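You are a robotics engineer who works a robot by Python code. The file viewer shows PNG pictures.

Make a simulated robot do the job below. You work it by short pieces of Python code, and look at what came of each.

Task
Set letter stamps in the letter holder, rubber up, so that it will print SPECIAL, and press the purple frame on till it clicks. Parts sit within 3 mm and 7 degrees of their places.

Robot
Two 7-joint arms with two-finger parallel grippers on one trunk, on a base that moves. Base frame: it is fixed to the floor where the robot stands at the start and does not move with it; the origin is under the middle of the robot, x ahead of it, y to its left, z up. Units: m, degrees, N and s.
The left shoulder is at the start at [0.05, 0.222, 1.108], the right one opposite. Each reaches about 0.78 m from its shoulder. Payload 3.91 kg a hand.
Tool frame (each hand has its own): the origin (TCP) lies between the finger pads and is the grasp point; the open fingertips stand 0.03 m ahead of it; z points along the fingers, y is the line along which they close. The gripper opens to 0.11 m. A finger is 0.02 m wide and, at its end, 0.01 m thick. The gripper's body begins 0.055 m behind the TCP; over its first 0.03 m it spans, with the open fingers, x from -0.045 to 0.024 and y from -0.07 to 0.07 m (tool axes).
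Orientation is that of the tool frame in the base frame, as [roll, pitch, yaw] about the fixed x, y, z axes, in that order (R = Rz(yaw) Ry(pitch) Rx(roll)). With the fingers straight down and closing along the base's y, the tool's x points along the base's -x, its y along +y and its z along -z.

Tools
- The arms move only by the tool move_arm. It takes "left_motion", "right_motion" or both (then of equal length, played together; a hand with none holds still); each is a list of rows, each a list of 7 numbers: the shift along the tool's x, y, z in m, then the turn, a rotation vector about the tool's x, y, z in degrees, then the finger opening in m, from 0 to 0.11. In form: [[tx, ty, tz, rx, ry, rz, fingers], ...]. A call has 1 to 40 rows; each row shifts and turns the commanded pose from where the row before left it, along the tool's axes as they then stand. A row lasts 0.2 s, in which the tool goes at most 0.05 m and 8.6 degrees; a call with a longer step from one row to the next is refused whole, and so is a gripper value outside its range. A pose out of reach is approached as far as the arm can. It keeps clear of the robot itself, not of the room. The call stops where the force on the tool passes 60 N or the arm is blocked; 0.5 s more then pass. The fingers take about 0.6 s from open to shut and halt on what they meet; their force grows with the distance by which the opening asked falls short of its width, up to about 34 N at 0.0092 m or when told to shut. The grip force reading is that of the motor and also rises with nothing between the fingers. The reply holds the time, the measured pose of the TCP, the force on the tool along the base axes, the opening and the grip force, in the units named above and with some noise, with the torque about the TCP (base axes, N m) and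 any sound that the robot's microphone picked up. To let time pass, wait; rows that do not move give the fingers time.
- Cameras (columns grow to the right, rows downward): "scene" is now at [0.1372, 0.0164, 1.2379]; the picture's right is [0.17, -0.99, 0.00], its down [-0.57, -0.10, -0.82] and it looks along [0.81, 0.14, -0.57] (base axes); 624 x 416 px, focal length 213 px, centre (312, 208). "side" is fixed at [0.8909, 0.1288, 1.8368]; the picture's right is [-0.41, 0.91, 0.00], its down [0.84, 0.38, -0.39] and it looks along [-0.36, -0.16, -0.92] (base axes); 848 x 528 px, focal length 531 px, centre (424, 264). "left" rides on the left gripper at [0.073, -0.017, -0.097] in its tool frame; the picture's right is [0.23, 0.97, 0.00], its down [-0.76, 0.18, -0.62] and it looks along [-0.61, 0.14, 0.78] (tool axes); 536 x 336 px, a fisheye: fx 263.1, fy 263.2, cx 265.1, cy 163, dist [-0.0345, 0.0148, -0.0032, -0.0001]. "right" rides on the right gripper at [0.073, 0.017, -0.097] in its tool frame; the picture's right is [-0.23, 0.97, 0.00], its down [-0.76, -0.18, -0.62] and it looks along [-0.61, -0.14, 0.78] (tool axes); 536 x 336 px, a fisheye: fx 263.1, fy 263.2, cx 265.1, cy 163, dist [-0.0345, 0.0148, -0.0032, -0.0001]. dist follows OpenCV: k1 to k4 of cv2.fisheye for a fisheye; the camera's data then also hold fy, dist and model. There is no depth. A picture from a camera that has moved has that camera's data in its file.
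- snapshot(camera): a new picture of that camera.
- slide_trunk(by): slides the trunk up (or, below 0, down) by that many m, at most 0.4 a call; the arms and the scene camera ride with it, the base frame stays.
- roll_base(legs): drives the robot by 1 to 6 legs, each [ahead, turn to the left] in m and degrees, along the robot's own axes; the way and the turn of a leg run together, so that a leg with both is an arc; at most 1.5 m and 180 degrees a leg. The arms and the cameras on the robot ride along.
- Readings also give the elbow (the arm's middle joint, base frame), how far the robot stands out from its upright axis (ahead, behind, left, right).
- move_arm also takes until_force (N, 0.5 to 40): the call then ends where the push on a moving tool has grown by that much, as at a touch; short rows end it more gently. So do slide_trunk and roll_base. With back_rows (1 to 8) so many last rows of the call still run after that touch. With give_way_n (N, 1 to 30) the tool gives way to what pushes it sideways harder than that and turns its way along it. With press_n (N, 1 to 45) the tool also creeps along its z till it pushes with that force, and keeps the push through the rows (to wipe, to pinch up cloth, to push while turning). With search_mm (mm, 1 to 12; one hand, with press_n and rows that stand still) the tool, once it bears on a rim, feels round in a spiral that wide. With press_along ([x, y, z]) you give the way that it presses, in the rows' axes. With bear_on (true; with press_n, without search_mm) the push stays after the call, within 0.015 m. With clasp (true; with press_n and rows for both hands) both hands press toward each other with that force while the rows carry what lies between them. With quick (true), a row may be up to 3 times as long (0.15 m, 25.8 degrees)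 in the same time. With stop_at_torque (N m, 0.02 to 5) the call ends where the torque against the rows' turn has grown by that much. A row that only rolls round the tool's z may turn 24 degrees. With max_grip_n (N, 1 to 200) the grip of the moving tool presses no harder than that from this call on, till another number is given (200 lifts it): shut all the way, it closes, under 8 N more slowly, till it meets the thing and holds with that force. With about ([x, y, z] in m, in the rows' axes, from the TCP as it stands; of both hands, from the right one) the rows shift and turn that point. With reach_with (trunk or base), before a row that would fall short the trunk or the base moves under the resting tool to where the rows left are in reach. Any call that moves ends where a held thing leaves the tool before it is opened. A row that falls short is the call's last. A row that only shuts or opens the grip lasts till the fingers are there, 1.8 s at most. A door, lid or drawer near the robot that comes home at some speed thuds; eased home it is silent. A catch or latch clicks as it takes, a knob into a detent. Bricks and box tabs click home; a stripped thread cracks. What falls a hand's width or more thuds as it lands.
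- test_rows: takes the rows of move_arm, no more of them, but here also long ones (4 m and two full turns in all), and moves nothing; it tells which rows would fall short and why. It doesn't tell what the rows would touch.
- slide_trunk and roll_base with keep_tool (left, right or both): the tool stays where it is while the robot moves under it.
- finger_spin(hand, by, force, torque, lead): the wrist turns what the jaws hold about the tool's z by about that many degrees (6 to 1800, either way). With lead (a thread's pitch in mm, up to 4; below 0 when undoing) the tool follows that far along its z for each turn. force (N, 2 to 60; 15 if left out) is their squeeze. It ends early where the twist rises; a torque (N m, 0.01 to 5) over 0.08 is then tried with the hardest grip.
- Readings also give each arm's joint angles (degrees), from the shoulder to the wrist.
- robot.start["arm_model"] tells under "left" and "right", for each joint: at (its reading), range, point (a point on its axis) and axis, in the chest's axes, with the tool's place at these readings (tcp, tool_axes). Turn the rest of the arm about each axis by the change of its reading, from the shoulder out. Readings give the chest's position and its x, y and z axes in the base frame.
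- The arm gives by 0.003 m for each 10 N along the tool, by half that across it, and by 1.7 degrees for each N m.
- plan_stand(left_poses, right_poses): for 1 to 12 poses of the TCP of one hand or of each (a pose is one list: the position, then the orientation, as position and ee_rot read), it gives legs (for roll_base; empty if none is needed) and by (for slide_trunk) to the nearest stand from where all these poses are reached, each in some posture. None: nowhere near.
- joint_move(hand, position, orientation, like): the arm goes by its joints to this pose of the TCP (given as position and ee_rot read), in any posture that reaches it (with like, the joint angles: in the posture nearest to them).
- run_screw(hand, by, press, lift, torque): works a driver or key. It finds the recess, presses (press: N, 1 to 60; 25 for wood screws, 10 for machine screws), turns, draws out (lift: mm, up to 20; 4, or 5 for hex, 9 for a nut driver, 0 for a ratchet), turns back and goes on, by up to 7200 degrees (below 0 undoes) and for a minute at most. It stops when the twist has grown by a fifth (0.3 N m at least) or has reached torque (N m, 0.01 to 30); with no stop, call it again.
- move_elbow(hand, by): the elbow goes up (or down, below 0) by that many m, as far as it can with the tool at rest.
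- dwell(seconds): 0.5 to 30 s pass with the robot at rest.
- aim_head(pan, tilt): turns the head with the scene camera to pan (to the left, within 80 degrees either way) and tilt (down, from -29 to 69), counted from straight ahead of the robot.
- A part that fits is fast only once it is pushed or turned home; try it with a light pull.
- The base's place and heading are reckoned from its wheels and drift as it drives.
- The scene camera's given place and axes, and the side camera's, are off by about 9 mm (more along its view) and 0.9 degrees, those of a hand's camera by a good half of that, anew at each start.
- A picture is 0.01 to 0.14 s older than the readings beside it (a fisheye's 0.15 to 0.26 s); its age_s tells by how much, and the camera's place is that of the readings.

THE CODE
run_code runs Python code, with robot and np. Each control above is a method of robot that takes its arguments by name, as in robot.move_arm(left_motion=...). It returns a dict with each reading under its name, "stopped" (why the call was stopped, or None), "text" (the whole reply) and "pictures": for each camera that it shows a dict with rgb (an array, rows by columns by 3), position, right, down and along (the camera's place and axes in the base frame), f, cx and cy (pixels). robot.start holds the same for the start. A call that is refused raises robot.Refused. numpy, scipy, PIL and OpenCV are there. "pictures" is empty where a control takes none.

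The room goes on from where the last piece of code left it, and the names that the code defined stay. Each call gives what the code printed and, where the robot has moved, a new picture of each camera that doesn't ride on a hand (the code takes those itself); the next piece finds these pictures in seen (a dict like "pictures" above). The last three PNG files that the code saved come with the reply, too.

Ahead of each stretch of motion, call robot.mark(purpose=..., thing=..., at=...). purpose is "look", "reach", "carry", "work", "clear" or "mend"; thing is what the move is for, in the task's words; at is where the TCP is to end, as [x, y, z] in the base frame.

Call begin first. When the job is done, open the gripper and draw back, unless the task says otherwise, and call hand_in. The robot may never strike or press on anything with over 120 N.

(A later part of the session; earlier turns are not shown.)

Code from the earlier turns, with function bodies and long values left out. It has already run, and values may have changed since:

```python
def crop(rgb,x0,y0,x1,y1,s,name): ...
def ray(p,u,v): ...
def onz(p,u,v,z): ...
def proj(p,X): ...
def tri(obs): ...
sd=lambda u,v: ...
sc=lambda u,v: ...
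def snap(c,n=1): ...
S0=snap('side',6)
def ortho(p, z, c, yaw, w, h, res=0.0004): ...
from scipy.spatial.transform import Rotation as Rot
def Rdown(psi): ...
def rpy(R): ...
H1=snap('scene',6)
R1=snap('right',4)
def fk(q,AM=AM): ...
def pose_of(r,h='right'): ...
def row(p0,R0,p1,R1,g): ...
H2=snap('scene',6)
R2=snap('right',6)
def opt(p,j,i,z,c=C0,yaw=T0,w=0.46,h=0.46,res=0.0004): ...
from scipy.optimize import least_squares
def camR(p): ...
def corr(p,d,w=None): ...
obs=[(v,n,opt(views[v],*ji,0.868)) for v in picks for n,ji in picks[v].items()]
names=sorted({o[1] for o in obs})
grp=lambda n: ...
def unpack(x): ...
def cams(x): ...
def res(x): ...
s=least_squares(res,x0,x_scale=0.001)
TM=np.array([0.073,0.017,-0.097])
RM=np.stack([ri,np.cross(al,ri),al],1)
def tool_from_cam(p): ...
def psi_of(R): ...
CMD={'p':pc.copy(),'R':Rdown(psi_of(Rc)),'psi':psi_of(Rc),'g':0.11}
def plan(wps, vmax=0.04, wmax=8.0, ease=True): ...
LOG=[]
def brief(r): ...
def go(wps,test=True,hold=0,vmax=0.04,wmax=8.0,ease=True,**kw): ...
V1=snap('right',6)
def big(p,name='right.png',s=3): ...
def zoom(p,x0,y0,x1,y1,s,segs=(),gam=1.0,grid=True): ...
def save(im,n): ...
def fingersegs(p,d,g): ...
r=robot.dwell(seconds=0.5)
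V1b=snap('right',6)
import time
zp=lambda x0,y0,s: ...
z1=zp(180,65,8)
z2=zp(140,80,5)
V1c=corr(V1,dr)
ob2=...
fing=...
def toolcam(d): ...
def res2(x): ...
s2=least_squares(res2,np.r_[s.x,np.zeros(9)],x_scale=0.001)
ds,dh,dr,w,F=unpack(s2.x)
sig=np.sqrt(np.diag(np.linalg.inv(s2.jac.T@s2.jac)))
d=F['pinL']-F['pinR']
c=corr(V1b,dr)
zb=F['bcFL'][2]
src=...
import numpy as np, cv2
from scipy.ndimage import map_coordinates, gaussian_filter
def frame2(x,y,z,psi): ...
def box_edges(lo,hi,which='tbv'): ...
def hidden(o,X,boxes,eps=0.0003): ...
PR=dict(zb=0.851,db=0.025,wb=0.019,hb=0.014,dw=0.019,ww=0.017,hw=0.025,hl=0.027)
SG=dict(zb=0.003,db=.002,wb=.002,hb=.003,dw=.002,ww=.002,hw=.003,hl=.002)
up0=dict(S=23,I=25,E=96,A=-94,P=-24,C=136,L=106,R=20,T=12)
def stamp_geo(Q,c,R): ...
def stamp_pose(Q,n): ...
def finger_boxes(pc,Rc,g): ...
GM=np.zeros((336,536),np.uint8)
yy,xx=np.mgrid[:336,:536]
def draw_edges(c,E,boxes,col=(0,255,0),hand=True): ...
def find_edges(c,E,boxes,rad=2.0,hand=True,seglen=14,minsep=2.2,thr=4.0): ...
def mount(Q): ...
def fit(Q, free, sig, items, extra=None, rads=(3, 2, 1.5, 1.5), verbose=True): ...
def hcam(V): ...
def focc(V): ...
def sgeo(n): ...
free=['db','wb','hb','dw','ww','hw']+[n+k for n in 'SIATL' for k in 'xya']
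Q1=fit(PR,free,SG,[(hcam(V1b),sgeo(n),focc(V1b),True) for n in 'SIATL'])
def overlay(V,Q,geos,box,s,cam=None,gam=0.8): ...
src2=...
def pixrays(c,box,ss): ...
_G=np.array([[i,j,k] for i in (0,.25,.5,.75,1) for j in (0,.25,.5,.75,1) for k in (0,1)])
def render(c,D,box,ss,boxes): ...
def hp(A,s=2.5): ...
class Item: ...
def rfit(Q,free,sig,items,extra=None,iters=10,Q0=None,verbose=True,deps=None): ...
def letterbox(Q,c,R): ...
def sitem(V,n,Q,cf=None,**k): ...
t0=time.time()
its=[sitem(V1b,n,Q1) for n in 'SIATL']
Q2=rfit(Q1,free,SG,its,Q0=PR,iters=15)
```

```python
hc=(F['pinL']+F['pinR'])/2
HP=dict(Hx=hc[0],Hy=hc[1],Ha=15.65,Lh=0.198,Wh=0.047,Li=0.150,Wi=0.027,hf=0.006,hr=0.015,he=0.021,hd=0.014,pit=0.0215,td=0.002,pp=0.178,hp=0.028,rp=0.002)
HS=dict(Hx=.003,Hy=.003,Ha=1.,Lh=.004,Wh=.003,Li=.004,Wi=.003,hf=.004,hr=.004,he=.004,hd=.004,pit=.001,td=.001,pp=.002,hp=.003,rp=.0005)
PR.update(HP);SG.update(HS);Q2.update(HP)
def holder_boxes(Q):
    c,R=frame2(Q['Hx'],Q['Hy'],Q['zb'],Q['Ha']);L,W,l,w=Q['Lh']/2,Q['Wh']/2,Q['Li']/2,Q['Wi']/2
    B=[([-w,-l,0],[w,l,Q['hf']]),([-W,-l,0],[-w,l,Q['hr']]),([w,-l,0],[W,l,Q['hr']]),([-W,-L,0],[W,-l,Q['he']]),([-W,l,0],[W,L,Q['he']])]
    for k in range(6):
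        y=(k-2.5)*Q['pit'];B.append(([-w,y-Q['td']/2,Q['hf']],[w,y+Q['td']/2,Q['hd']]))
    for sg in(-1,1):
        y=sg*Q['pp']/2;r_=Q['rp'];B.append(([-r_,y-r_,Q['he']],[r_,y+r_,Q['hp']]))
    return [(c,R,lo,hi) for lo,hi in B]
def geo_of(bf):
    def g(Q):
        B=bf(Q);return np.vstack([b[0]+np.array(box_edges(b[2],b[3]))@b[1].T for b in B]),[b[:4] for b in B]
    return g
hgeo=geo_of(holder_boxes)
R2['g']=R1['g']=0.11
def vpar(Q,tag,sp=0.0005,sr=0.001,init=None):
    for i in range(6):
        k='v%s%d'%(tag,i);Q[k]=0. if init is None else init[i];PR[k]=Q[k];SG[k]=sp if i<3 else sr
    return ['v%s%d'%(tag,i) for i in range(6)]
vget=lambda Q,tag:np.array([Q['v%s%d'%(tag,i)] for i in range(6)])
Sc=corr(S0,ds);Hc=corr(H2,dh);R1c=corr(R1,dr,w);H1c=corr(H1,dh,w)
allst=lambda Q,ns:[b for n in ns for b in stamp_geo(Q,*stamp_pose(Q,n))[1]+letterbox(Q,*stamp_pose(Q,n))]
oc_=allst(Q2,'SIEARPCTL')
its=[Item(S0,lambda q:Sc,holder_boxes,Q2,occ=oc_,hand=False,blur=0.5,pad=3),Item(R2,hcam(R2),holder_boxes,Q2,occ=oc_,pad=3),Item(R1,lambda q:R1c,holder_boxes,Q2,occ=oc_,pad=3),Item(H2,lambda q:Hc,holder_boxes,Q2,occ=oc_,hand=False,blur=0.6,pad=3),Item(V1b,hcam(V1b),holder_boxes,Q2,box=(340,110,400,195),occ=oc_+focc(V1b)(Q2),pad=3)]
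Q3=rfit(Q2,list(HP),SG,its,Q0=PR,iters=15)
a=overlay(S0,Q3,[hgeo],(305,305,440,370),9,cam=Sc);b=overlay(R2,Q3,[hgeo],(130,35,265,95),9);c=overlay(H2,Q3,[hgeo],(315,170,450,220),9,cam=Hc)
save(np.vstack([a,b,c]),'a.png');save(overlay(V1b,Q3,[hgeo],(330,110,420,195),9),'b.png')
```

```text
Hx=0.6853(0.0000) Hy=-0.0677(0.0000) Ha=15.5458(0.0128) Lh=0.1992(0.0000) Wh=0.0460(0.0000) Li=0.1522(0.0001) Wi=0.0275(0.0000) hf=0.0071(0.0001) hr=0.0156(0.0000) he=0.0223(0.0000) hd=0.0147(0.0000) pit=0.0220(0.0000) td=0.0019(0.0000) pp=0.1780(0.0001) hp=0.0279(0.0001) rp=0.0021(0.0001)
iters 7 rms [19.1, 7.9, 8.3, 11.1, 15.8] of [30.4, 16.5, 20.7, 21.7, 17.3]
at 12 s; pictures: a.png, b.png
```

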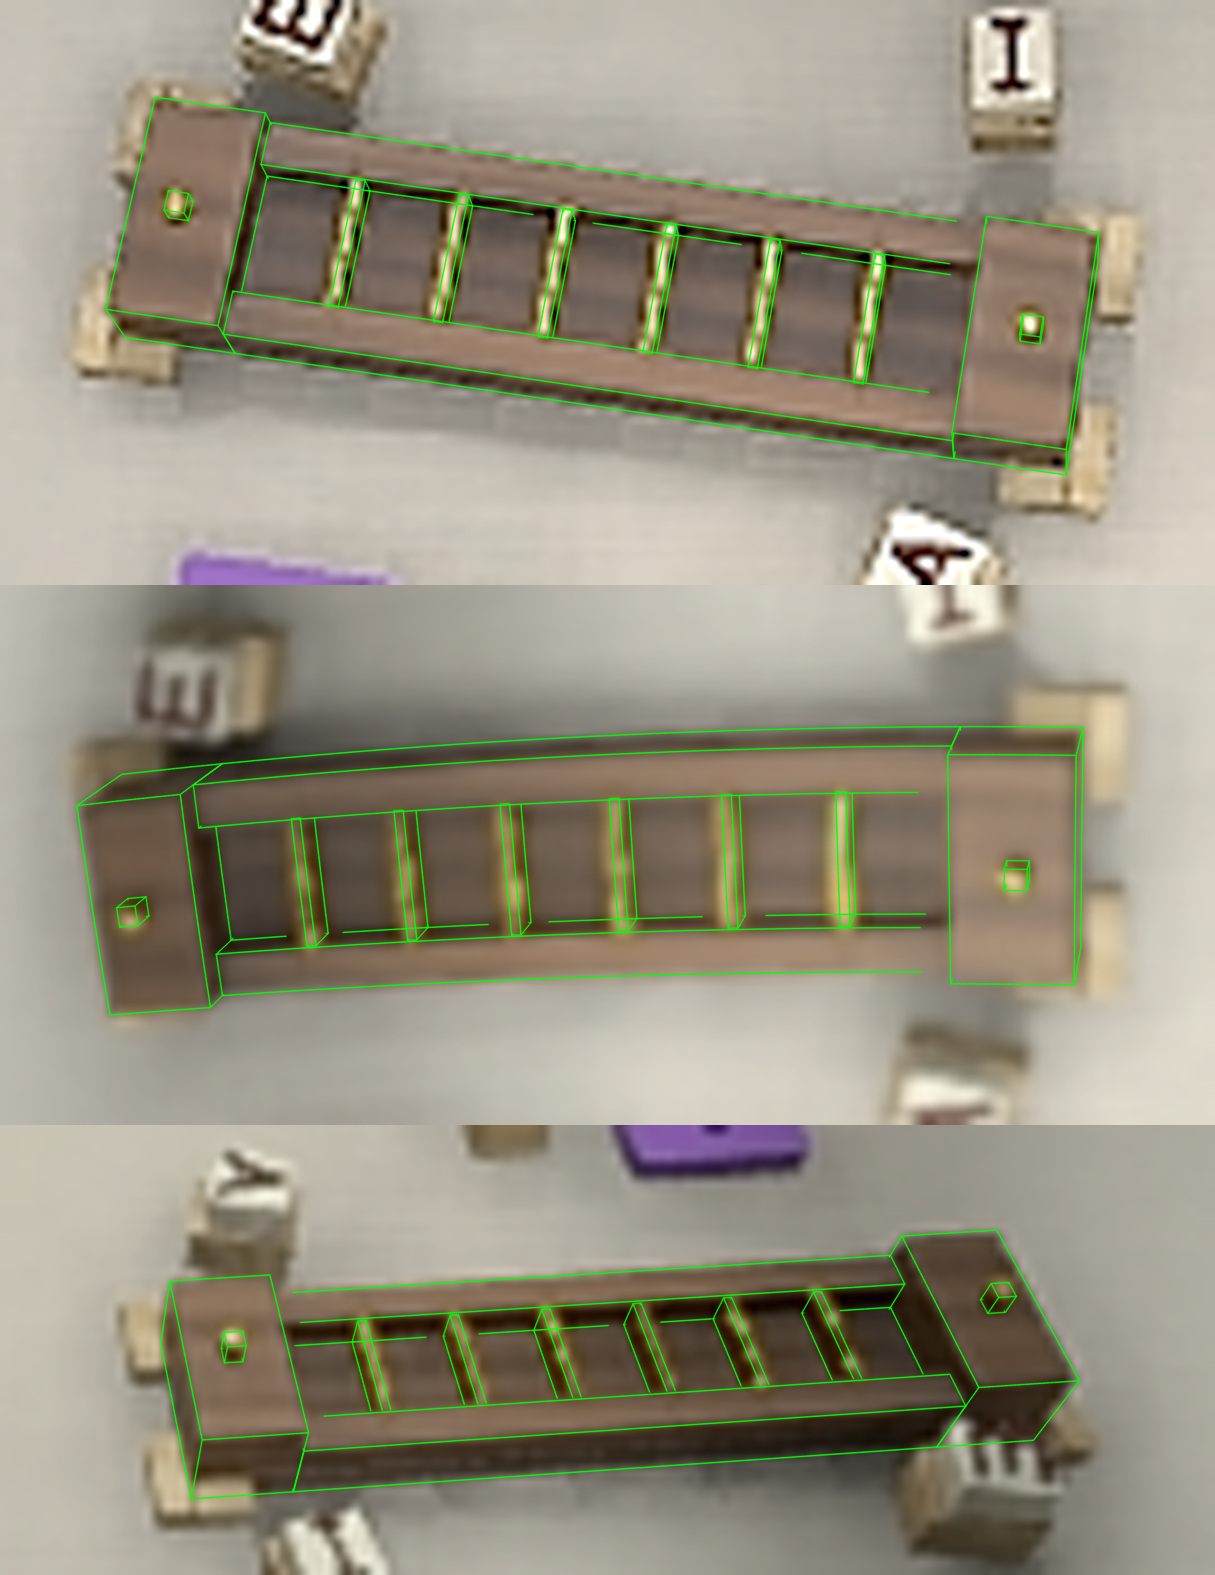

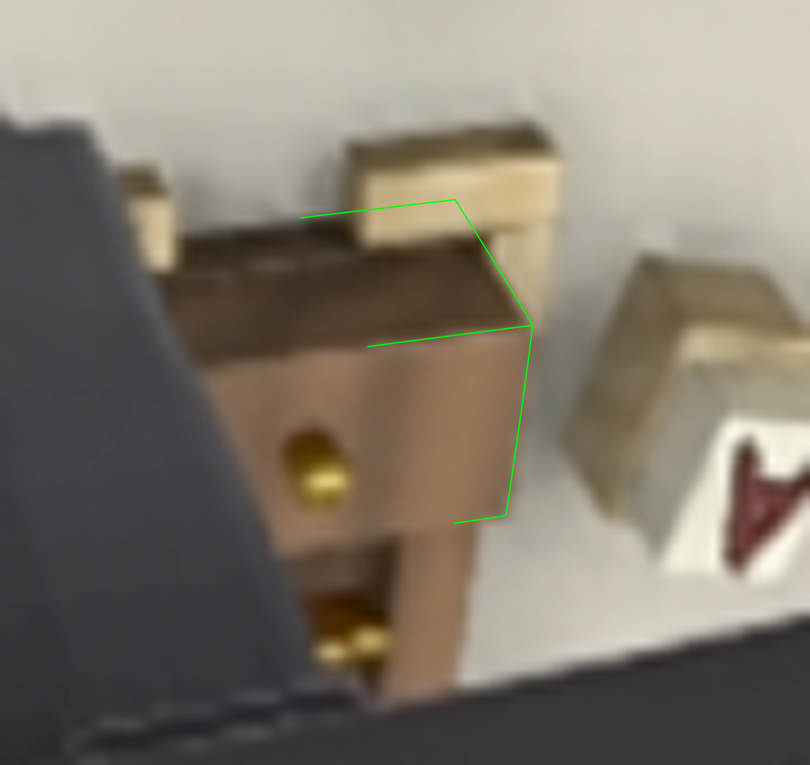

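```python
Q=dict(Q3)
def gq(rows,g0):
    # change the opening only in steps of 4 mm or more
    g=[r[6] for r in rows];out=[];cur=g0
    for i,x in enumerate(g):
        if abs(x-g[-1])<0.004 and all(abs(y-g[-1])<0.004 for y in g[i:]): x=g[-1]; cur=x
        elif abs(x-cur)>=0.004: cur=x
        out.append(cur)
    for r,x in zip(rows,out): r[6]=float(x)
    return rows
def go(wps,test=True,hold=0,vmax=0.04,wmax=8.0,ease=True,pre=(),post=(),**kw):
    g0=CMD['g']
    if pre: CMD['g']=pre[-1][6]
    rows,q=plan(wps,vmax,wmax,ease); rows=gq(rows,CMD['g']); CMD['g']=g0
    rows=[list(x) for x in pre]+rows
    rows+=[[0,0,0,0,0,0,rows[-1][6]]]*hold+[list(x) for x in post]
    if test:
        t=robot.test_rows(right_motion=rows)['text']
        if 'every row is in reach' not in t: print(t); raise RuntimeError('reach')
    r=robot.move_arm(right_motion=rows,**kw); brief(r); LOG.append(r)
    CMD.update(p=q[:3].copy(),psi=q[3],R=Rdown(q[3]),g=rows[-1][6])
    return r
VS={}
def look(tag,n=5):
    V=snap('right',n);V['g']=LOG[-1]['right_opening'];V['cmd']=dict(CMD);VS[tag]=V;pc,Rc=tool_from_cam(V)
    V['off']=pc-CMD['p'];V['doff']=(psi_of(Rc)-CMD['psi']+180)%360-180
    print(tag,'tool',pc,'psi %.2f'%psi_of(Rc),'tilt',np.degrees(Rc[:2,2]),'meas-cmd mm',V['off']*1000,'%.2f'%V['doff'],'reading-meas',(np.array(LOG[-1]['right_position'])-pc)*1000)
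    return V
LOG.append(r);V=look('S_pre');
GRIP=0.014
def grasp(n,V,flip=0,gopen=0.036):
    z=Q['zb']+Q['hb']+0.0025+0.0303
    pc,Rc=tool_from_cam(V);lean=Rc[:,2]*0.026;lean[2]=0
    t=np.array([Q[n+'x'],Q[n+'y'],z])-V['off']-lean
    a=Q[n+'a']+flip;a=CMD['psi']+(a-CMD['psi']+180)%360-180-V['doff']
    robot.mark(purpose="reach",thing="letter stamp "+n,at=[float(x) for x in t])
    mid=t+[0,0,0.014]
    return go([(mid,a,gopen),(t,a,gopen)],vmax=0.015,hold=1,post=[[0,0,0,0,0,0,GRIP],[0,0,0,0,0,0,GRIP]])
r=grasp('S',V);V=look('S_grip')
save(overlay(V,Q,[sgeo('S')],(200,70,340,190),9),'a.png');big(V)
```

```text
S_pre tool [0.5739 0.0632 0.9418] psi 18.91 tilt [-0.2464  0.0153] meas-cmd mm [ 0.7763 -0.6374 -1.1515] -0.09 reading-meas [ 0.6389  1.6434 -2.9485]
t 14.0 pos [0.5737, 0.0631, 0.8979] rot [-179.9, -0.1, 114.1] F [0.2, 0.0, 0.0] M [-0.01, 0.0, 0.02] open 0.0188 grip 19.1 q [112.9, 34.0, -118.3, 131.2, -84.7, 66.4, 7.9] chest [0.2576, 0.003, 1.108]
    ["right joints allow a turn about the tool's z of: [180.0, -180.0]", 'stops so far: 1'] None
S_grip tool [0.5738 0.0631 0.8984] psi 24.01 tilt [-0.1693  0.0885] meas-cmd mm [ 1.2918  0.6084 -0.3817] -0.16 reading-meas [-0.0896 -0.0496 -0.5449]
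at 14 s; pictures: scene, side, a.png, right.png
```

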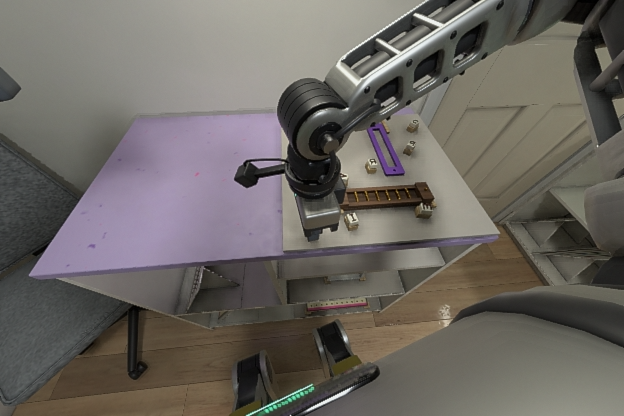

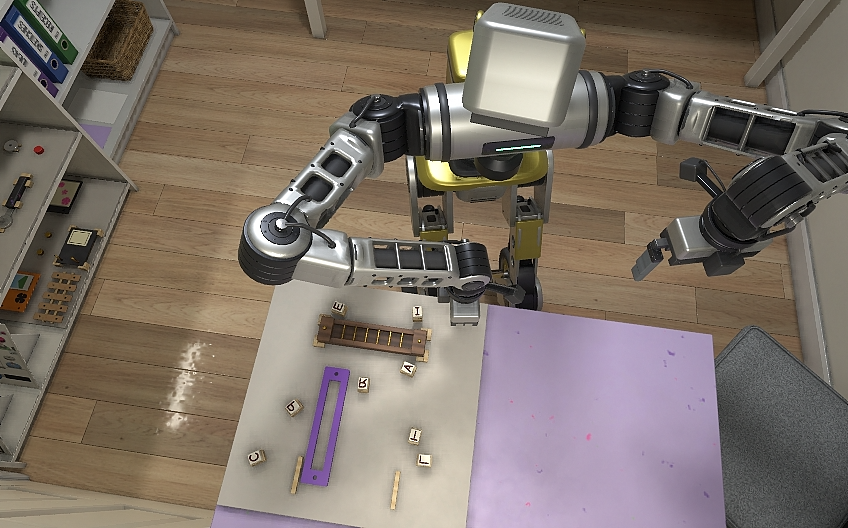

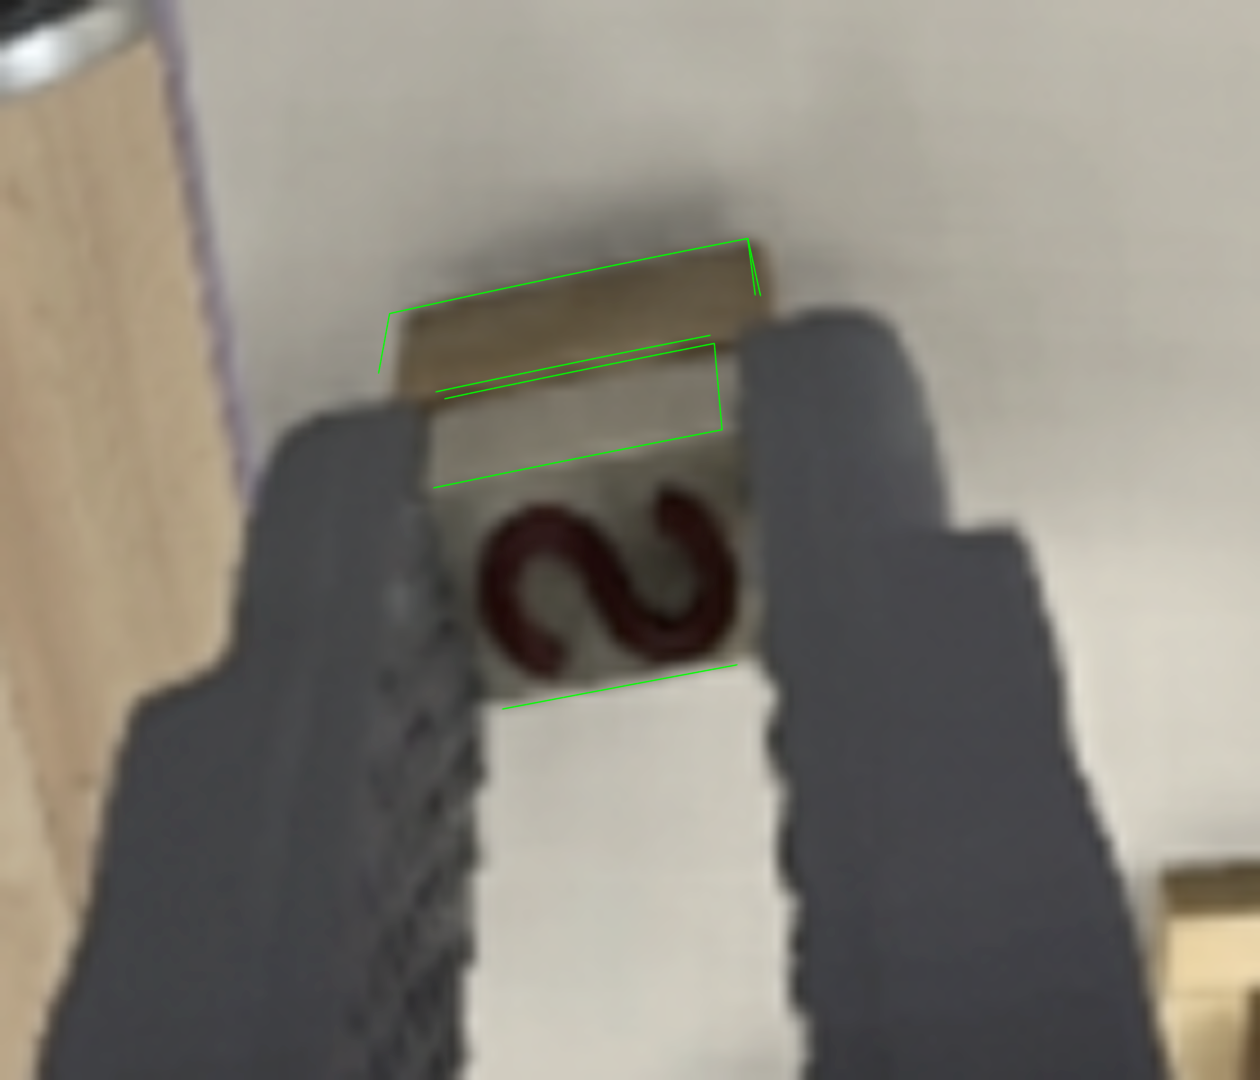

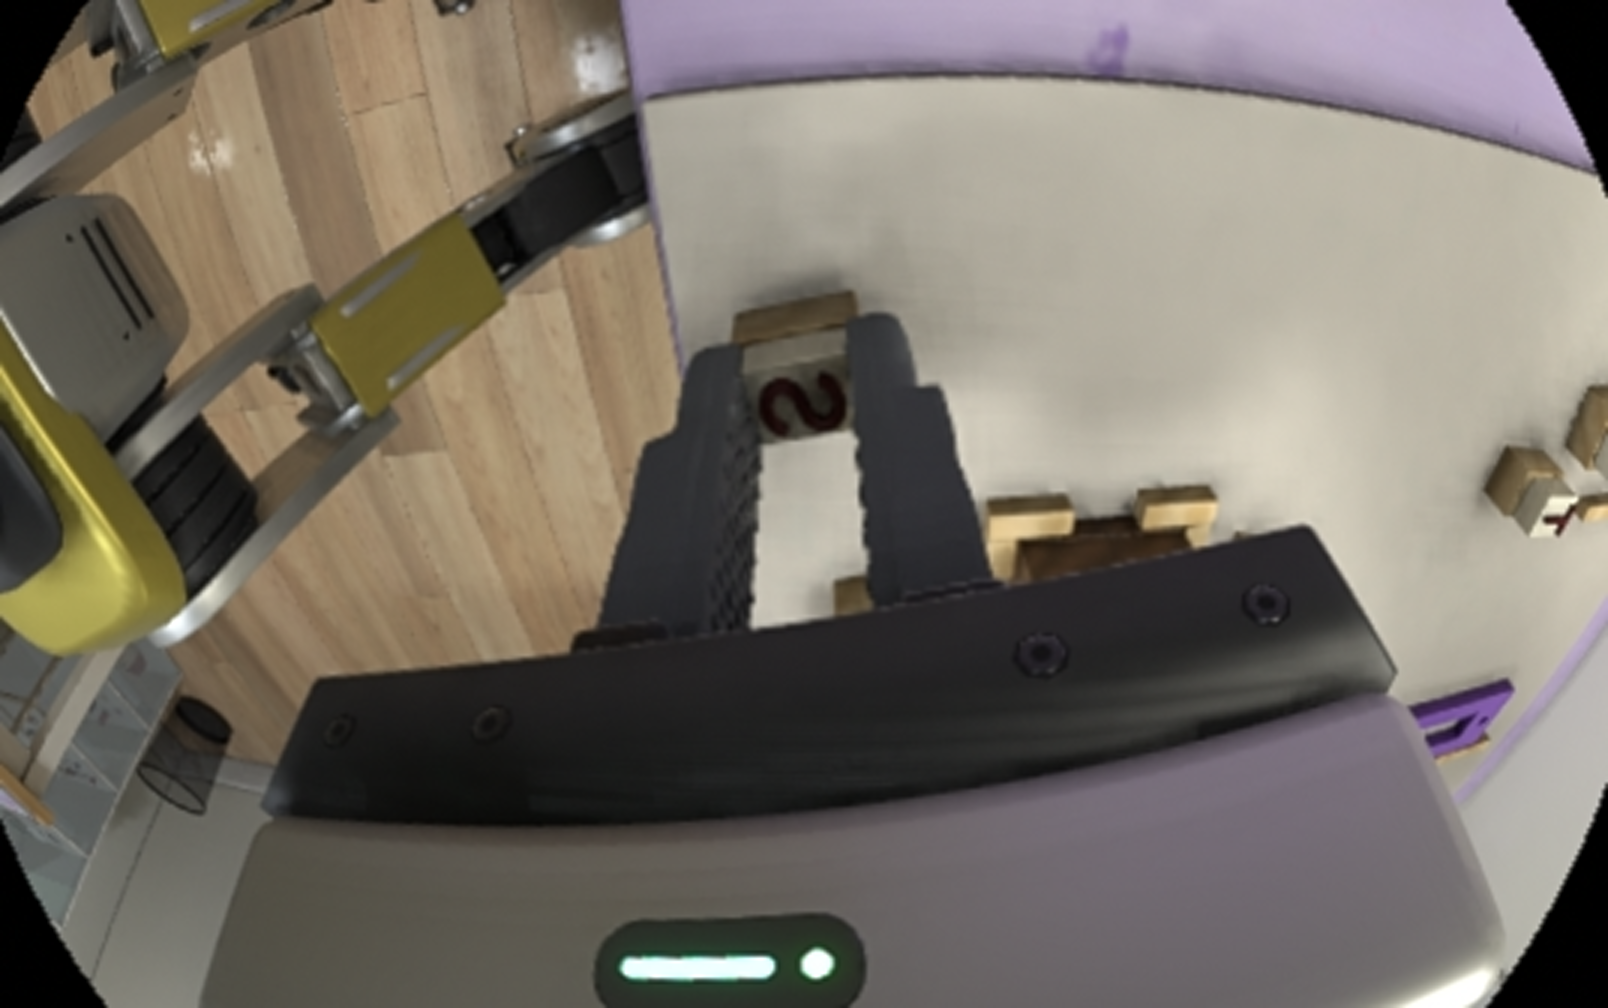

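```python
def held_pose(Q,V,n):
    # stamp pose from its pose in the tool frame
    pc,Rc=tool_from_cam(V)
    Rl=np.array([[0,1,0],[1,0,0],[0,0,-1.]])   # stamp x along tool y
    Rl=Rot.from_euler('yz',[Q['h'+n+'ta'],Q['h'+n+'a']],degrees=True).as_matrix()@Rl
    return pc+Rc@np.array([Q['h'+n+'x'],Q['h'+n+'y'],Q['h'+n+'z']]),Rc@Rl
def fboxes(V,Qq=None):
    pc,Rc=tool_from_cam(V);g=V['g'];o=[]
    for sg in(-1,1):
        for t,z1_ in((.011,.0305),(.019,.003)):
            ys=sorted([sg*(g/2+.0003),sg*(g/2+t)]);o.append((pc,Rc,[-.0098,ys[0],-.06],[.0098,ys[1],z1_]))
    return o
def hitem(V,n,Q,cf=None,**k):
    return Item(V,cf or hcam(V),lambda q:stamp_geo(q,*held_pose(q,V,n))[1],Q,occ=fboxes(V),letters=letterbox(Q,*held_pose(Q,V,n)),**k)
def held_init(n,V):
    pc,Rc=tool_from_cam(V)
    d={'x':(0.,.0015),'y':(0.,.001),'z':(pc[2]-Q['zb'],.0002),'a':(0.,1.0),'ta':(0.,0.5)}
    for k,(v,s_) in d.items(): Q['h'+n+k]=PR['h'+n+k]=v;SG['h'+n+k]=s_
hgeoH=lambda V,n:(lambda q:stamp_geo(q,*held_pose(q,V,n)))
held_init('S',V)
for _ in range(2): Q=rfit(Q,['hSx','hSy','hSa'],SG,[hitem(V,'S',Q,pad=4)],Q0=PR)
save(overlay(V,Q,[hgeoH(V,'S')],(220,80,320,160),9),'a.png')
ORDER='SPECIAL'
def slot(Q,k):
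    c,R=frame2(Q['Hx'],Q['Hy'],Q['zb']+Q['hf'],Q['Ha']);return c+R@np.array([0,(k-3)*Q['pit'],0])
def tcp_for(Q,n,foot,psi):
    return foot-Rdown(psi)@np.array([Q['h'+n+'x'],Q['h'+n+'y'],Q['h'+n+'z']])
def carry(n,psi,hover=0.020,lift=0.048):
    k=ORDER.index(n);t=tcp_for(Q,n,slot(Q,k)+[0,0,hover],psi);p=CMD['p'].copy();zt=p[2]+lift;a0=CMD['psi']
    d=t-p;d[2]=0;L=np.linalg.norm(d);u=d/L;e=min(0.012,L/5)
    robot.mark(purpose="carry",thing="letter stamp "+n,at=[float(x) for x in tcp_for(Q,n,slot(Q,k),psi)])
    w=[(p+[0,0,lift*0.62],a0,GRIP),(np.r_[(p+u*e*2)[:2],zt],a0+(psi-a0)*min(0.25,2*e/L),GRIP),(np.r_[(t-u*e)[:2],zt],a0+(psi-a0)*0.95,GRIP),(t,psi,GRIP)]
    return go(w,vmax=0.028,hold=2)
r=carry('S',Q['Ha']);V=look('S_hov')
save(overlay(V,Q,[hgeoH(V,'S'),hgeo],(190,10,350,190),7),'b.png');big(V)
```

```text
hSx=-0.0009(0.0000) hSy=0.0001(0.0001) hSa=0.7312(0.2126)
iters 5 rms [4.9] of [10.3]
hSx=-0.0009(0.0000) hSy=0.0001(0.0001) hSa=0.7312(0.2122)
iters 1 rms [4.9] of [10.7]
t 17.0 pos [0.7039, -0.1283, 0.9243] rot [-179.9, 0.1, 105.5] F [0.6, -0.5, -0.2] M [0.02, 0.01, -0.03] open 0.0188 grip 19.2 q [123.2, 85.4, -123.2, 128.1, -88.0, 88.6, -33.1] chest [0.2576, 0.0031, 1.1083]
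    ["right joints allow a turn about the tool's z of: [200.0, -130.0]", 'stops so far: 1'] None
S_hov tool [ 0.7049 -0.1293  0.9255] psi 15.50 tilt [-0.1369 -0.0789] meas-cmd mm [ 2.2449  1.0299 -0.0827] -0.05 reading-meas [-0.9921  1.0217 -1.196 ]
at 17 s; pictures: scene, side, a.png, b.png, right.png
```

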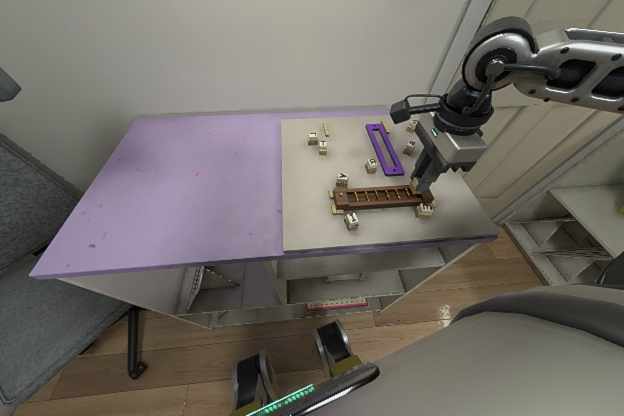

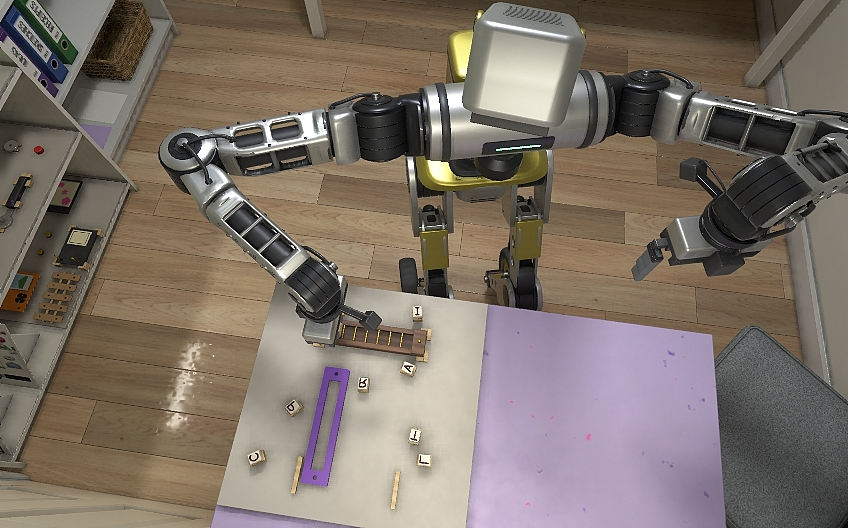

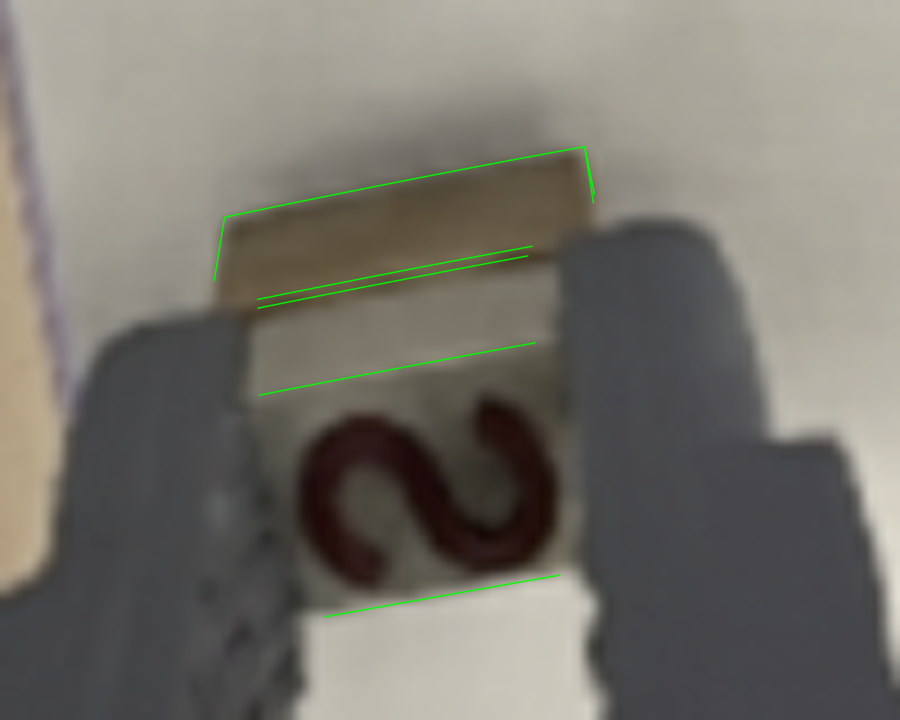

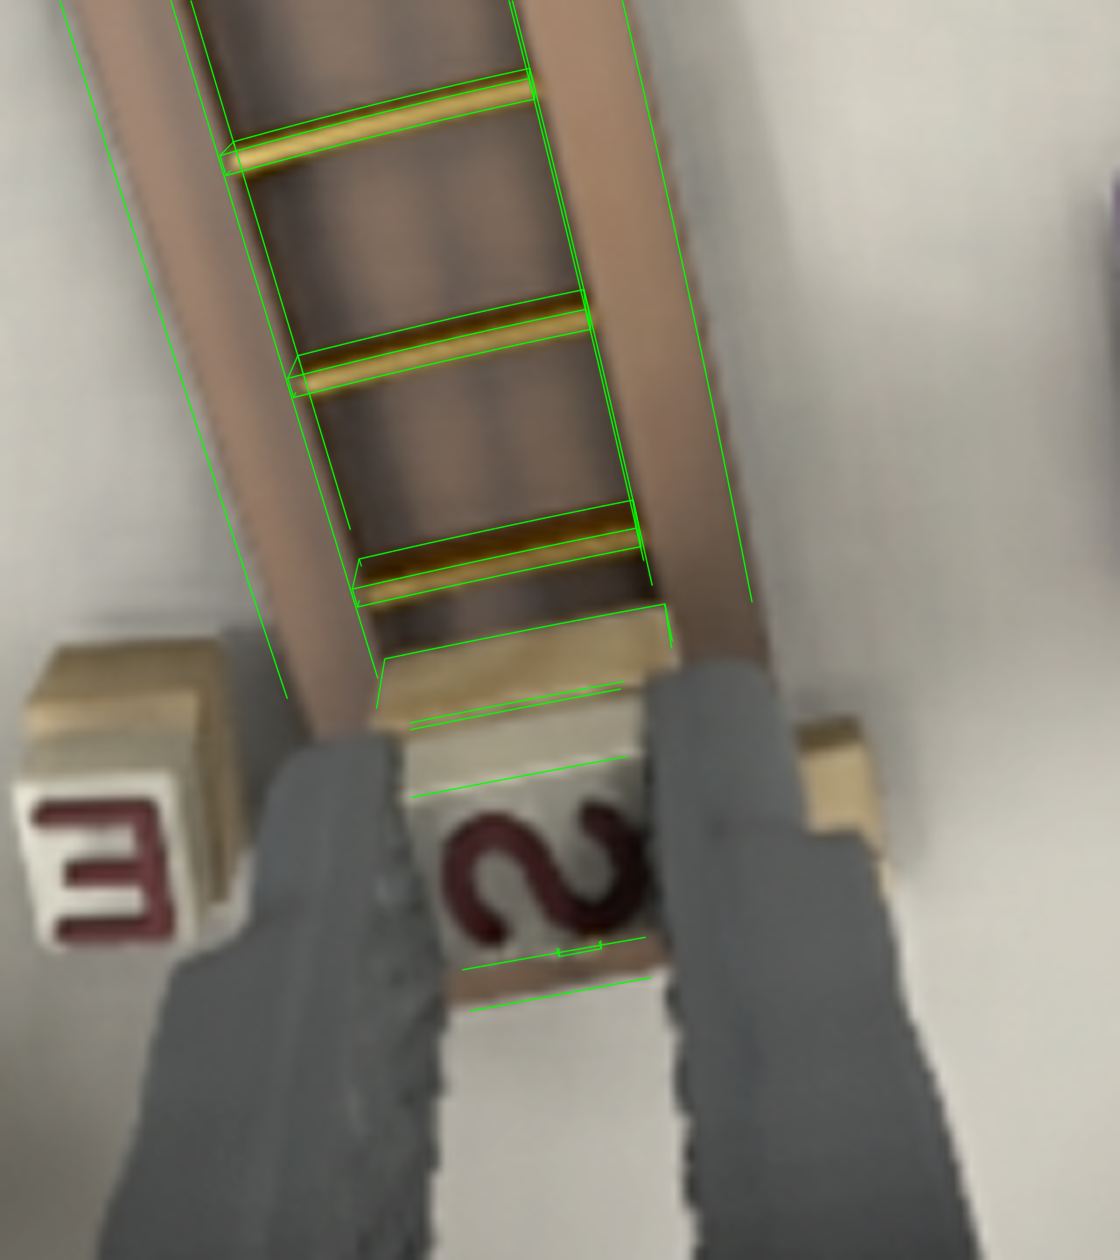

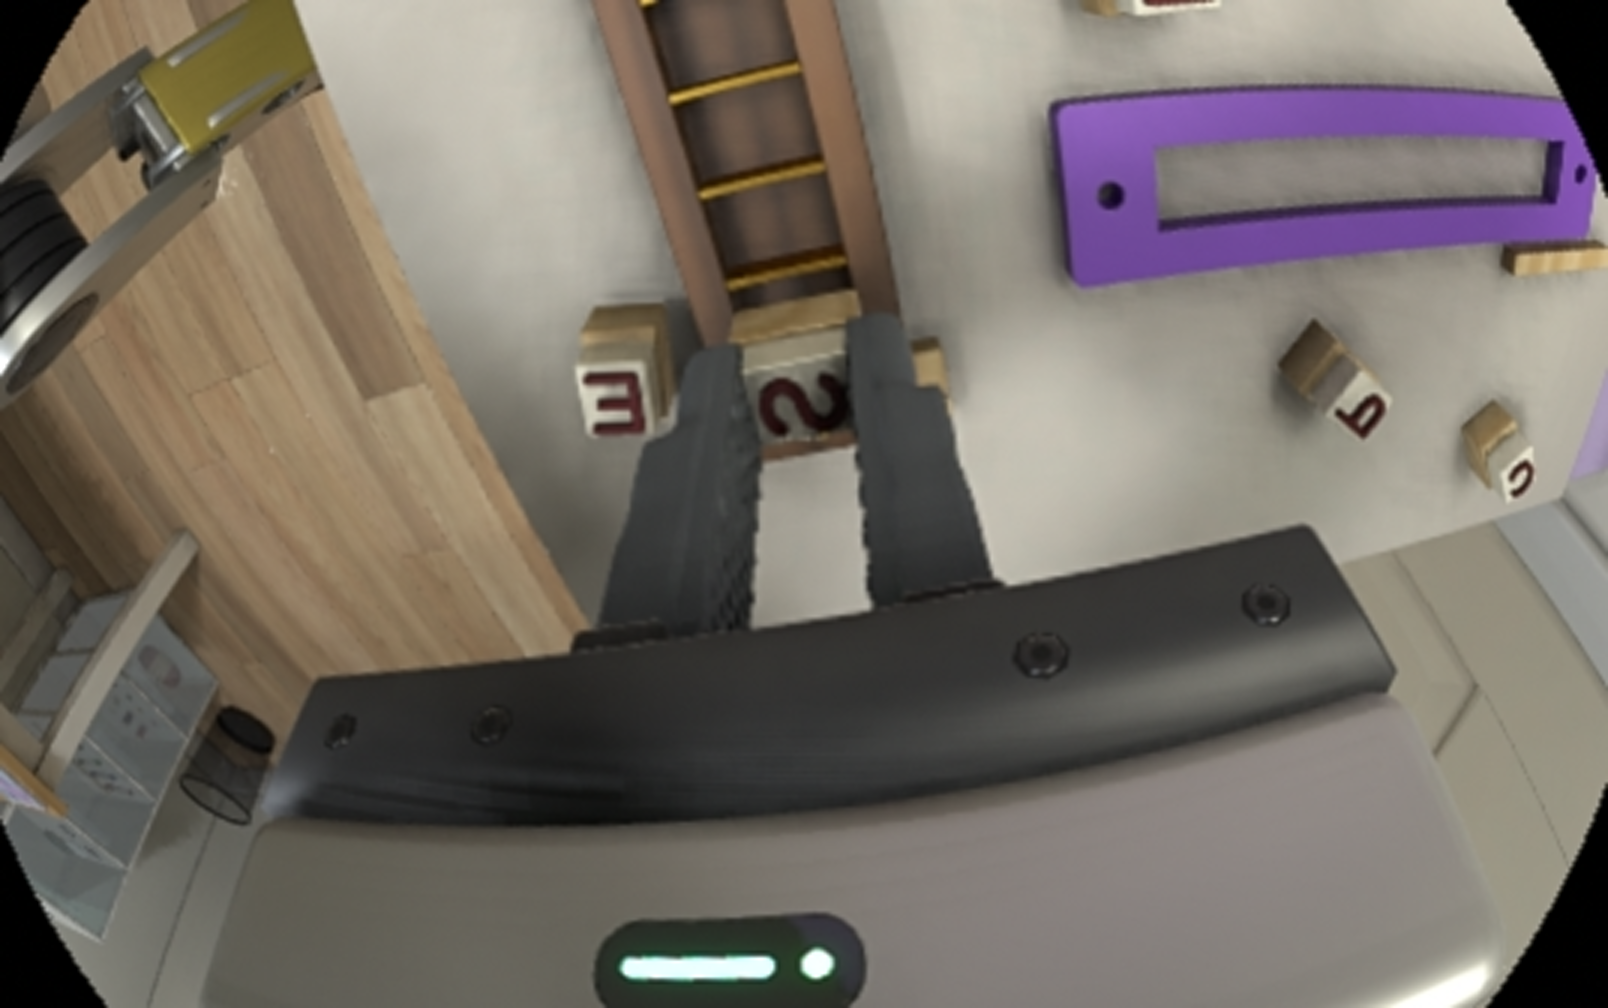

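```python
fc=(F['hole1']+F['hole2'])/2;d=F['hole2']-F['hole1']
FP=dict(Fx=fc[0],Fy=fc[1],Fa=float(np.degrees(np.arctan2(d[1],d[0]))),Lf=0.199,Wf=0.046,tf=0.007,Ls=0.152,Ws=0.021,hh=0.178,rh=0.0025)
FS=dict(Fx=.003,Fy=.003,Fa=1.,Lf=.003,Wf=.003,tf=.002,Ls=.003,Ws=.003,hh=.002,rh=.001)
PR.update(FP);SG.update(FS);Q.update(FP)
def frame_boxes_at(Q,c,R):
    L,W,l,w,t=Q['Lf']/2,Q['Wf']/2,Q['Ls']/2,Q['Ws']/2,Q['tf']
    o=[(c,R,[-l,-W,0],[l,-w,t],0),(c,R,[-l,w,0],[l,W,t],0),(c,R,[-L,-W,0],[-l,W,t],0),(c,R,[l,-W,0],[L,W,t],0)]
    for sg in(-1,1):
        ch=c+R@np.array([sg*Q['hh']/2,0,0]);r_=Q['rh']
        for an in (0,45,90,135):
            o.append((ch,R@Rot.from_euler('z',an,degrees=True).as_matrix(),[-r_,-r_*.414,t-.00002],[r_,r_*.414,t+.00002],1))
    return o
frame_boxes=lambda Q:frame_boxes_at(Q,*frame2(Q['Fx'],Q['Fy'],Q['zb'],Q['Fa']))
fgeo=geo_of(lambda Q:frame_boxes(Q)[:4]+frame_boxes(Q)[4::4])
Vh=VS['S_hov'];Vg=VS['S_grip'];Vp=VS['S_pre']
for n in 'EPC':
    Q=rfit(Q,[n+k for k in 'xya'],SG,[sitem(Vh,n,Q,pad=4)],Q0=PR)
    Q=rfit(Q,[n+k for k in 'xya'],SG,[sitem(Vh,n,Q,pad=4)],Q0=PR)
for i in range(6): SG['m%d'%i]=0.002;PR['m%d'%i]=dr[i]
def vcam(V,tag): return lambda q:corr(corr(V,mount(q)),vget(q,tag))
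vf=[]
for tag in ('R2','Vp','Vh','Vg'): vf+=vpar(Q,tag,0.0001,0.0002)
vf+=vpar(Q,'S0',0.003,0.003)
scam=lambda q:corr(Sc,vget(q,'S0'))
def fing_extra(q):
    tc=toolcam(mount(q))
    return np.concatenate([(proj(tc,[sx*q['fw'],sy*(g/2+q['fo']),q['fz']])[0]-uv)/0.15 for g,sx,sy,uv in fing])
for k,v,s_ in (('fw',.0095,.0003),('fo',.0005,.0003),('fz',.030,.0002)): Q[k]=PR[k]=v;SG[k]=s_
def build(Q):
    oc_=allst(Q,'IEARPCTL');heldS=lambda V:stamp_geo(Q,*held_pose(Q,V,'S'))[1]
    its=[Item(S0,scam,holder_boxes,Q,occ=oc_,hand=False,blur=0.5,pad=3,ss=3),Item(S0,scam,frame_boxes,Q,hand=False,blur=0.5,pad=3,ss=3),
      Item(R2,vcam(R2,'R2'),holder_boxes,Q,occ=oc_,pad=3,ss=3),Item(R2,vcam(R2,'R2'),frame_boxes,Q,occ=focc(R2)(Q),pad=3,ss=3),
      Item(Vp,vcam(Vp,'Vp'),holder_boxes,Q,box=(340,110,400,195),occ=oc_+fboxes(Vp),pad=3,ss=3),
      Item(Vp,vcam(Vp,'Vp'),frame_boxes,Q,box=(450,180,515,230),pad=3,ss=3),
      Item(Vh,vcam(Vh,'Vh'),holder_boxes,Q,box=(190,0,310,160),occ=oc_+fboxes(Vh)+heldS(Vh),pad=4,ss=3),
      Item(Vh,vcam(Vh,'Vh'),frame_boxes,Q,box=(340,20,536,105),pad=4,ss=3)]
    its+=[sitem(Vp,n,Q,cf=vcam(Vp,'Vp'),pad=4) for n in 'SIATL']+[sitem(Vh,n,Q,cf=vcam(Vh,'Vh'),pad=4) for n in 'EPC']+[sitem(R2,n,Q,cf=vcam(R2,'R2'),pad=3) for n in 'SIATLEP']+[sitem(S0,n,Q,cf=scam,pad=3,blur=0.5) for n in 'SIATLEPC']
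    its+=[hitem(Vg,'S',Q,pad=4),hitem(Vh,'S',Q,pad=4)]
    return its
free=['zb','db','wb','hb','dw','ww','hw','fw','fo','fz']+[n+k for n in 'SIATLEPC' for k in 'xya']+list(HP)+list(FP)+['m%d'%i for i in range(6)]+[k for k in vf if 'Vg' not in k]+['hSx','hSy','hSa','hSz']
PR['hSz']=Q['hSz'];SG['hSz']=0.002
zg=tool_from_cam(Vg)[0][2]
ex=lambda q:np.r_[fing_extra(q),(zg-q['zb']-q['hSz'])/0.0001]
t0=time.time();Qn=rfit(Q,free,SG,build(Q),extra=ex,Q0=PR,iters=8);print(time.time()-t0)
```

```text
Ex=0.6629(0.0000) Ey=-0.1485(0.0000) Ea=94.9588(0.2393)
iters 4 rms [6.3] of [13.5]
Ex=0.6629(0.0000) Ey=-0.1485(0.0000) Ea=94.9588(0.2394)
iters 1 rms [6.2] of [13.2]
Px=0.8573(0.0001) Py=-0.1386(0.0001) Pa=-24.2363(0.2763)
iters 7 rms [8.3] of [10.5]
Px=0.8573(0.0001) Py=-0.1386(0.0001) Pa=-24.2363(0.2840)
iters 1 rms [8.4] of [10.4]
Cx=0.9569(0.0001) Cy=-0.1543(0.0001) Ca=138.1368(0.5430)
iters 7 rms [9.2] of [12.6]
Cx=0.9570(0.0001) Cy=-0.1543(0.0001) Ca=138.0660(0.5327)
iters 2 rms [9.1] of [12.5]
zb=0.8510(0.0000) db=0.0255(0.0000) wb=0.0185(0.0000) hb=0.0139(0.0000) dw=0.0196(0.0000) ww=0.0165(0.0000) hw=0.0251(0.0000) fw=0.0095(0.0000) fo=0.0006(0.0000) fz=0.0301(0.0001) Sx=0.5729(0.0000) Sy=0.0617(0.0000) Sa=23.7151(0.1658) Ix=0.6103(0.0000) Iy=-0.0091(0.0000) Ia=26.5381(0.1584) Ax=0.7139(0.0000) Ay=0.0190(0.0000) Aa=-88.2978(0.2361) Tx=0.8156(0.0001) Ty=0.0784(0.0000) Ta=10.5428(0.2113) Lx=0.8450(0.0000) Ly=0.1092(0.0000) La=109.1850(0.2244) Ex=0.6623(0.0000) Ey=-0.1493(0.0000) Ea=94.7604(0.2108) Px=0.8576(0.0001) Py=-0.1384(0.0001) Pa=-24.2951(0.2119) Cx=0.9573(0.0001) Cy=-0.1549(0.0001) Ca=138.7075(0.3210) Hx=0.6855(0.0000) Hy=-0.0677(0.0000) Ha=15.6811(0.0145) Lh=0.1992(0.0000) Wh=0.0461(0.0000) Li=0.1525(0.0001) Wi=0.0276(0.0000) hf=0.0070(0.0001) hr=0.0153(0.0000) he=0.0220(0.0000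) hd=0.0146(0.0000) pit=0.0221(0.0000) td=0.0018(0.0000) pp=0.1774(0.0002) hp=0.0277(0.0004) rp=0.0021(0.0001) Fx=0.8596(0.0000) Fy=-0.0740(0.0000) Fa=15.7176(0.0118) Lf=0.2001(0.0000) Wf=0.0460(0.0000) tf=0.0072(0.0000) Ls=0.1532(0.0001) Ws=0.0213(0.0000) hh=0.1778(0.0001) rh=0.0033(0.0000) m0=-0.0007(0.0000) m1=0.0021(0.0001) m2=-0.0045(0.0001) m3=0.0027(0.0001) m4=-0.0028(0.0001) m5=-0.0030(0.0001) vR20=0.0001(0.0000) vR21=-0.0002(0.0001) vR22=-0.0002(0.0001) vR23=-0.0003(0.0001) vR24=0.0011(0.0001) vR25=-0.0006(0.0002) vVp0=-0.0001(0.0001) vVp1=-0.0000(0.0001) vVp2=0.0002(0.0001) vVp3=0.0005(0.0002) vVp4=-0.0006(0.0002) vVp5=-0.0001(0.0001) vVh0=-0.0003(0.0000) vVh1=0.0003(0.0001) vVh2=0.0002(0.0001) vVh3=-0.0001(0.0002) vVh4=-0.0006(0.0001) vVh5=0.0006(0.0001) vS00=0.0000(0.0000) vS01=0.0002(0.0000) vS02=0.0001(0.0000) vS03=-0.0001(0.0000) vS04=0.0001(0.0000) vS05=0.0004(0.0001) hSx=-0.0014(0.0001) hSy=0.0000(0.0001) hSa=0.5231(0.1696) hSz=0.0475(0.0001)
iters 6 rms [16.8, 13.5, 8.0, 5.4, 13.4, 9.1, 4.6, 4.9, 5.8, 5.3, 6.5, 11.3, 9.1, 6.0, 7.3, 9.4, 24.4, 19.7, 17.1, 15.6, 17.9, 17.1, 14.7, 12.4, 18.6, 20.2, 19.9, 14.4, 16.6, 19.0, 15.2, 4.4, 6.5] of [30.5, 23.1, 16.6, 17.3, 16.0, 23.1, 11.4, 12.6, 10.5, 17.4, 14.8, 17.3, 17.5, 13.2, 10.4, 12.5, 26.7, 29.0, 22.0, 21.9, 24.9, 19.7, 18.9, 21.4, 29.5, 33.6, 29.5, 22.7, 19.7, 24.2, 23.9, 10.7, 9.8]
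74.07503008842468
at 17 s; pictures: none, as the robot has not moved
```

```python
Q=dict(Qn)
placed=[]
def locate(n,V,show=True):
    global Q
    for _ in range(2): Q=rfit(Q,['h'+n+k for k in ('x','y','a')],SG,[hitem(V,n,Q,pad=4)],Q0=PR,verbose=False)
    occ=allst(Q,[m for m in 'SIEARPCTL' if m!=n])+fboxes(V)+stamp_geo(Q,*held_pose(Q,V,n))[1]
    q=rfit(Q,['Hx','Hy','Ha'],dict(Hx=.002,Hy=.002,Ha=.1),[Item(V,hcam(V),holder_boxes,Q,box=(150,0,380,200),occ=occ,pad=4,ss=3)],verbose=False)
    c,R=held_pose(Q,V,n);s_=slot(q,ORDER.index(n));RH=frame2(0,0,0,q['Ha'])[1]
    da=(np.degrees(np.arctan2(R[1,0],R[0,0]))-q['Ha']+90)%180-90
    print(n,'in hand mm',np.array([Q['h'+n+k] for k in 'xyz'])*1000,'%.2f'%Q['h'+n+'a'],'slot seen-model (u,v) mm',RH.T@(s_-slot(Q,ORDER.index(n)))*1000,'foot-slot (u,v,z) mm',RH.T@(c-s_)*1000,'yaw %.2f'%da)
    if show: save(overlay(V,q,[hgeoH(V,n),hgeo],(190,10,350,190),6),'b.png')
    return c-s_,da
def insert(n,e,da,first=0.002):
    t=CMD['p']-e;t[2]-=0.0004;a=CMD['psi']-np.clip(da,-1.5,1.5)*0.7
    robot.mark(purpose="carry",thing="letter stamp "+n,at=[float(x) for x in t])
    p=CMD['p'].copy();R=CMD['R'];R1=Rdown(a);rows=[]
    zs=np.linspace(p[2]-first,t[2],int(np.ceil((p[2]-first-t[2])/0.0035))+1)
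    for z in zs:
        p1=np.r_[t[:2],z];rows.append(row(p,R,p1,R1,GRIP));p,R=p1,R1
    rows+=[[0,0,0,0,0,0,GRIP]]*2
    r=robot.move_arm(right_motion=rows,until_force=5);brief(r);LOG.append(r)
    CMD.update(p=t,psi=a,R=R1);return r
e,da=locate('S',Vh)
r=insert('S',e,da);V=look('S_in');e,da=locate('S',V)
```

```text
S in hand mm [-1.5425  0.1085 47.4562] 0.09 slot seen-model (u,v) mm [0.5398 0.2944 0.    ] foot-slot (u,v,z) mm [ 1.4888 -0.0981 20.0857] yaw -0.30
t 18.9 pos [0.7028, -0.1285, 0.9039] rot [-179.9, 0.0, 105.5] F [-0.1, -0.1, 3.6] M [-0.02, 0.03, -0.01] open 0.0188 grip 19.2 q [120.3, 85.6, -124.6, 128.3, -90.8, 85.4, -32.9] chest [0.2574, 0.003, 1.1084]
    ["right joints allow a turn about the tool's z of: [200.0, -140.0]", 'stops so far: 1'] None
S_in tool [ 0.7031 -0.1297  0.9063] psi 15.46 tilt [-0.1575 -0.0529] meas-cmd mm [1.9154 0.9804 1.1682] -0.30 reading-meas [-0.3029  1.18   -2.3611]
S in hand mm [-1.9607 -0.1834 47.4562] -0.37 slot seen-model (u,v) mm [0.226  0.1358 0.    ] foot-slot (u,v,z) mm [-0.3221 -0.1917  0.851 ] yaw 0.23
at 19 s; pictures: scene, side, b.png
```

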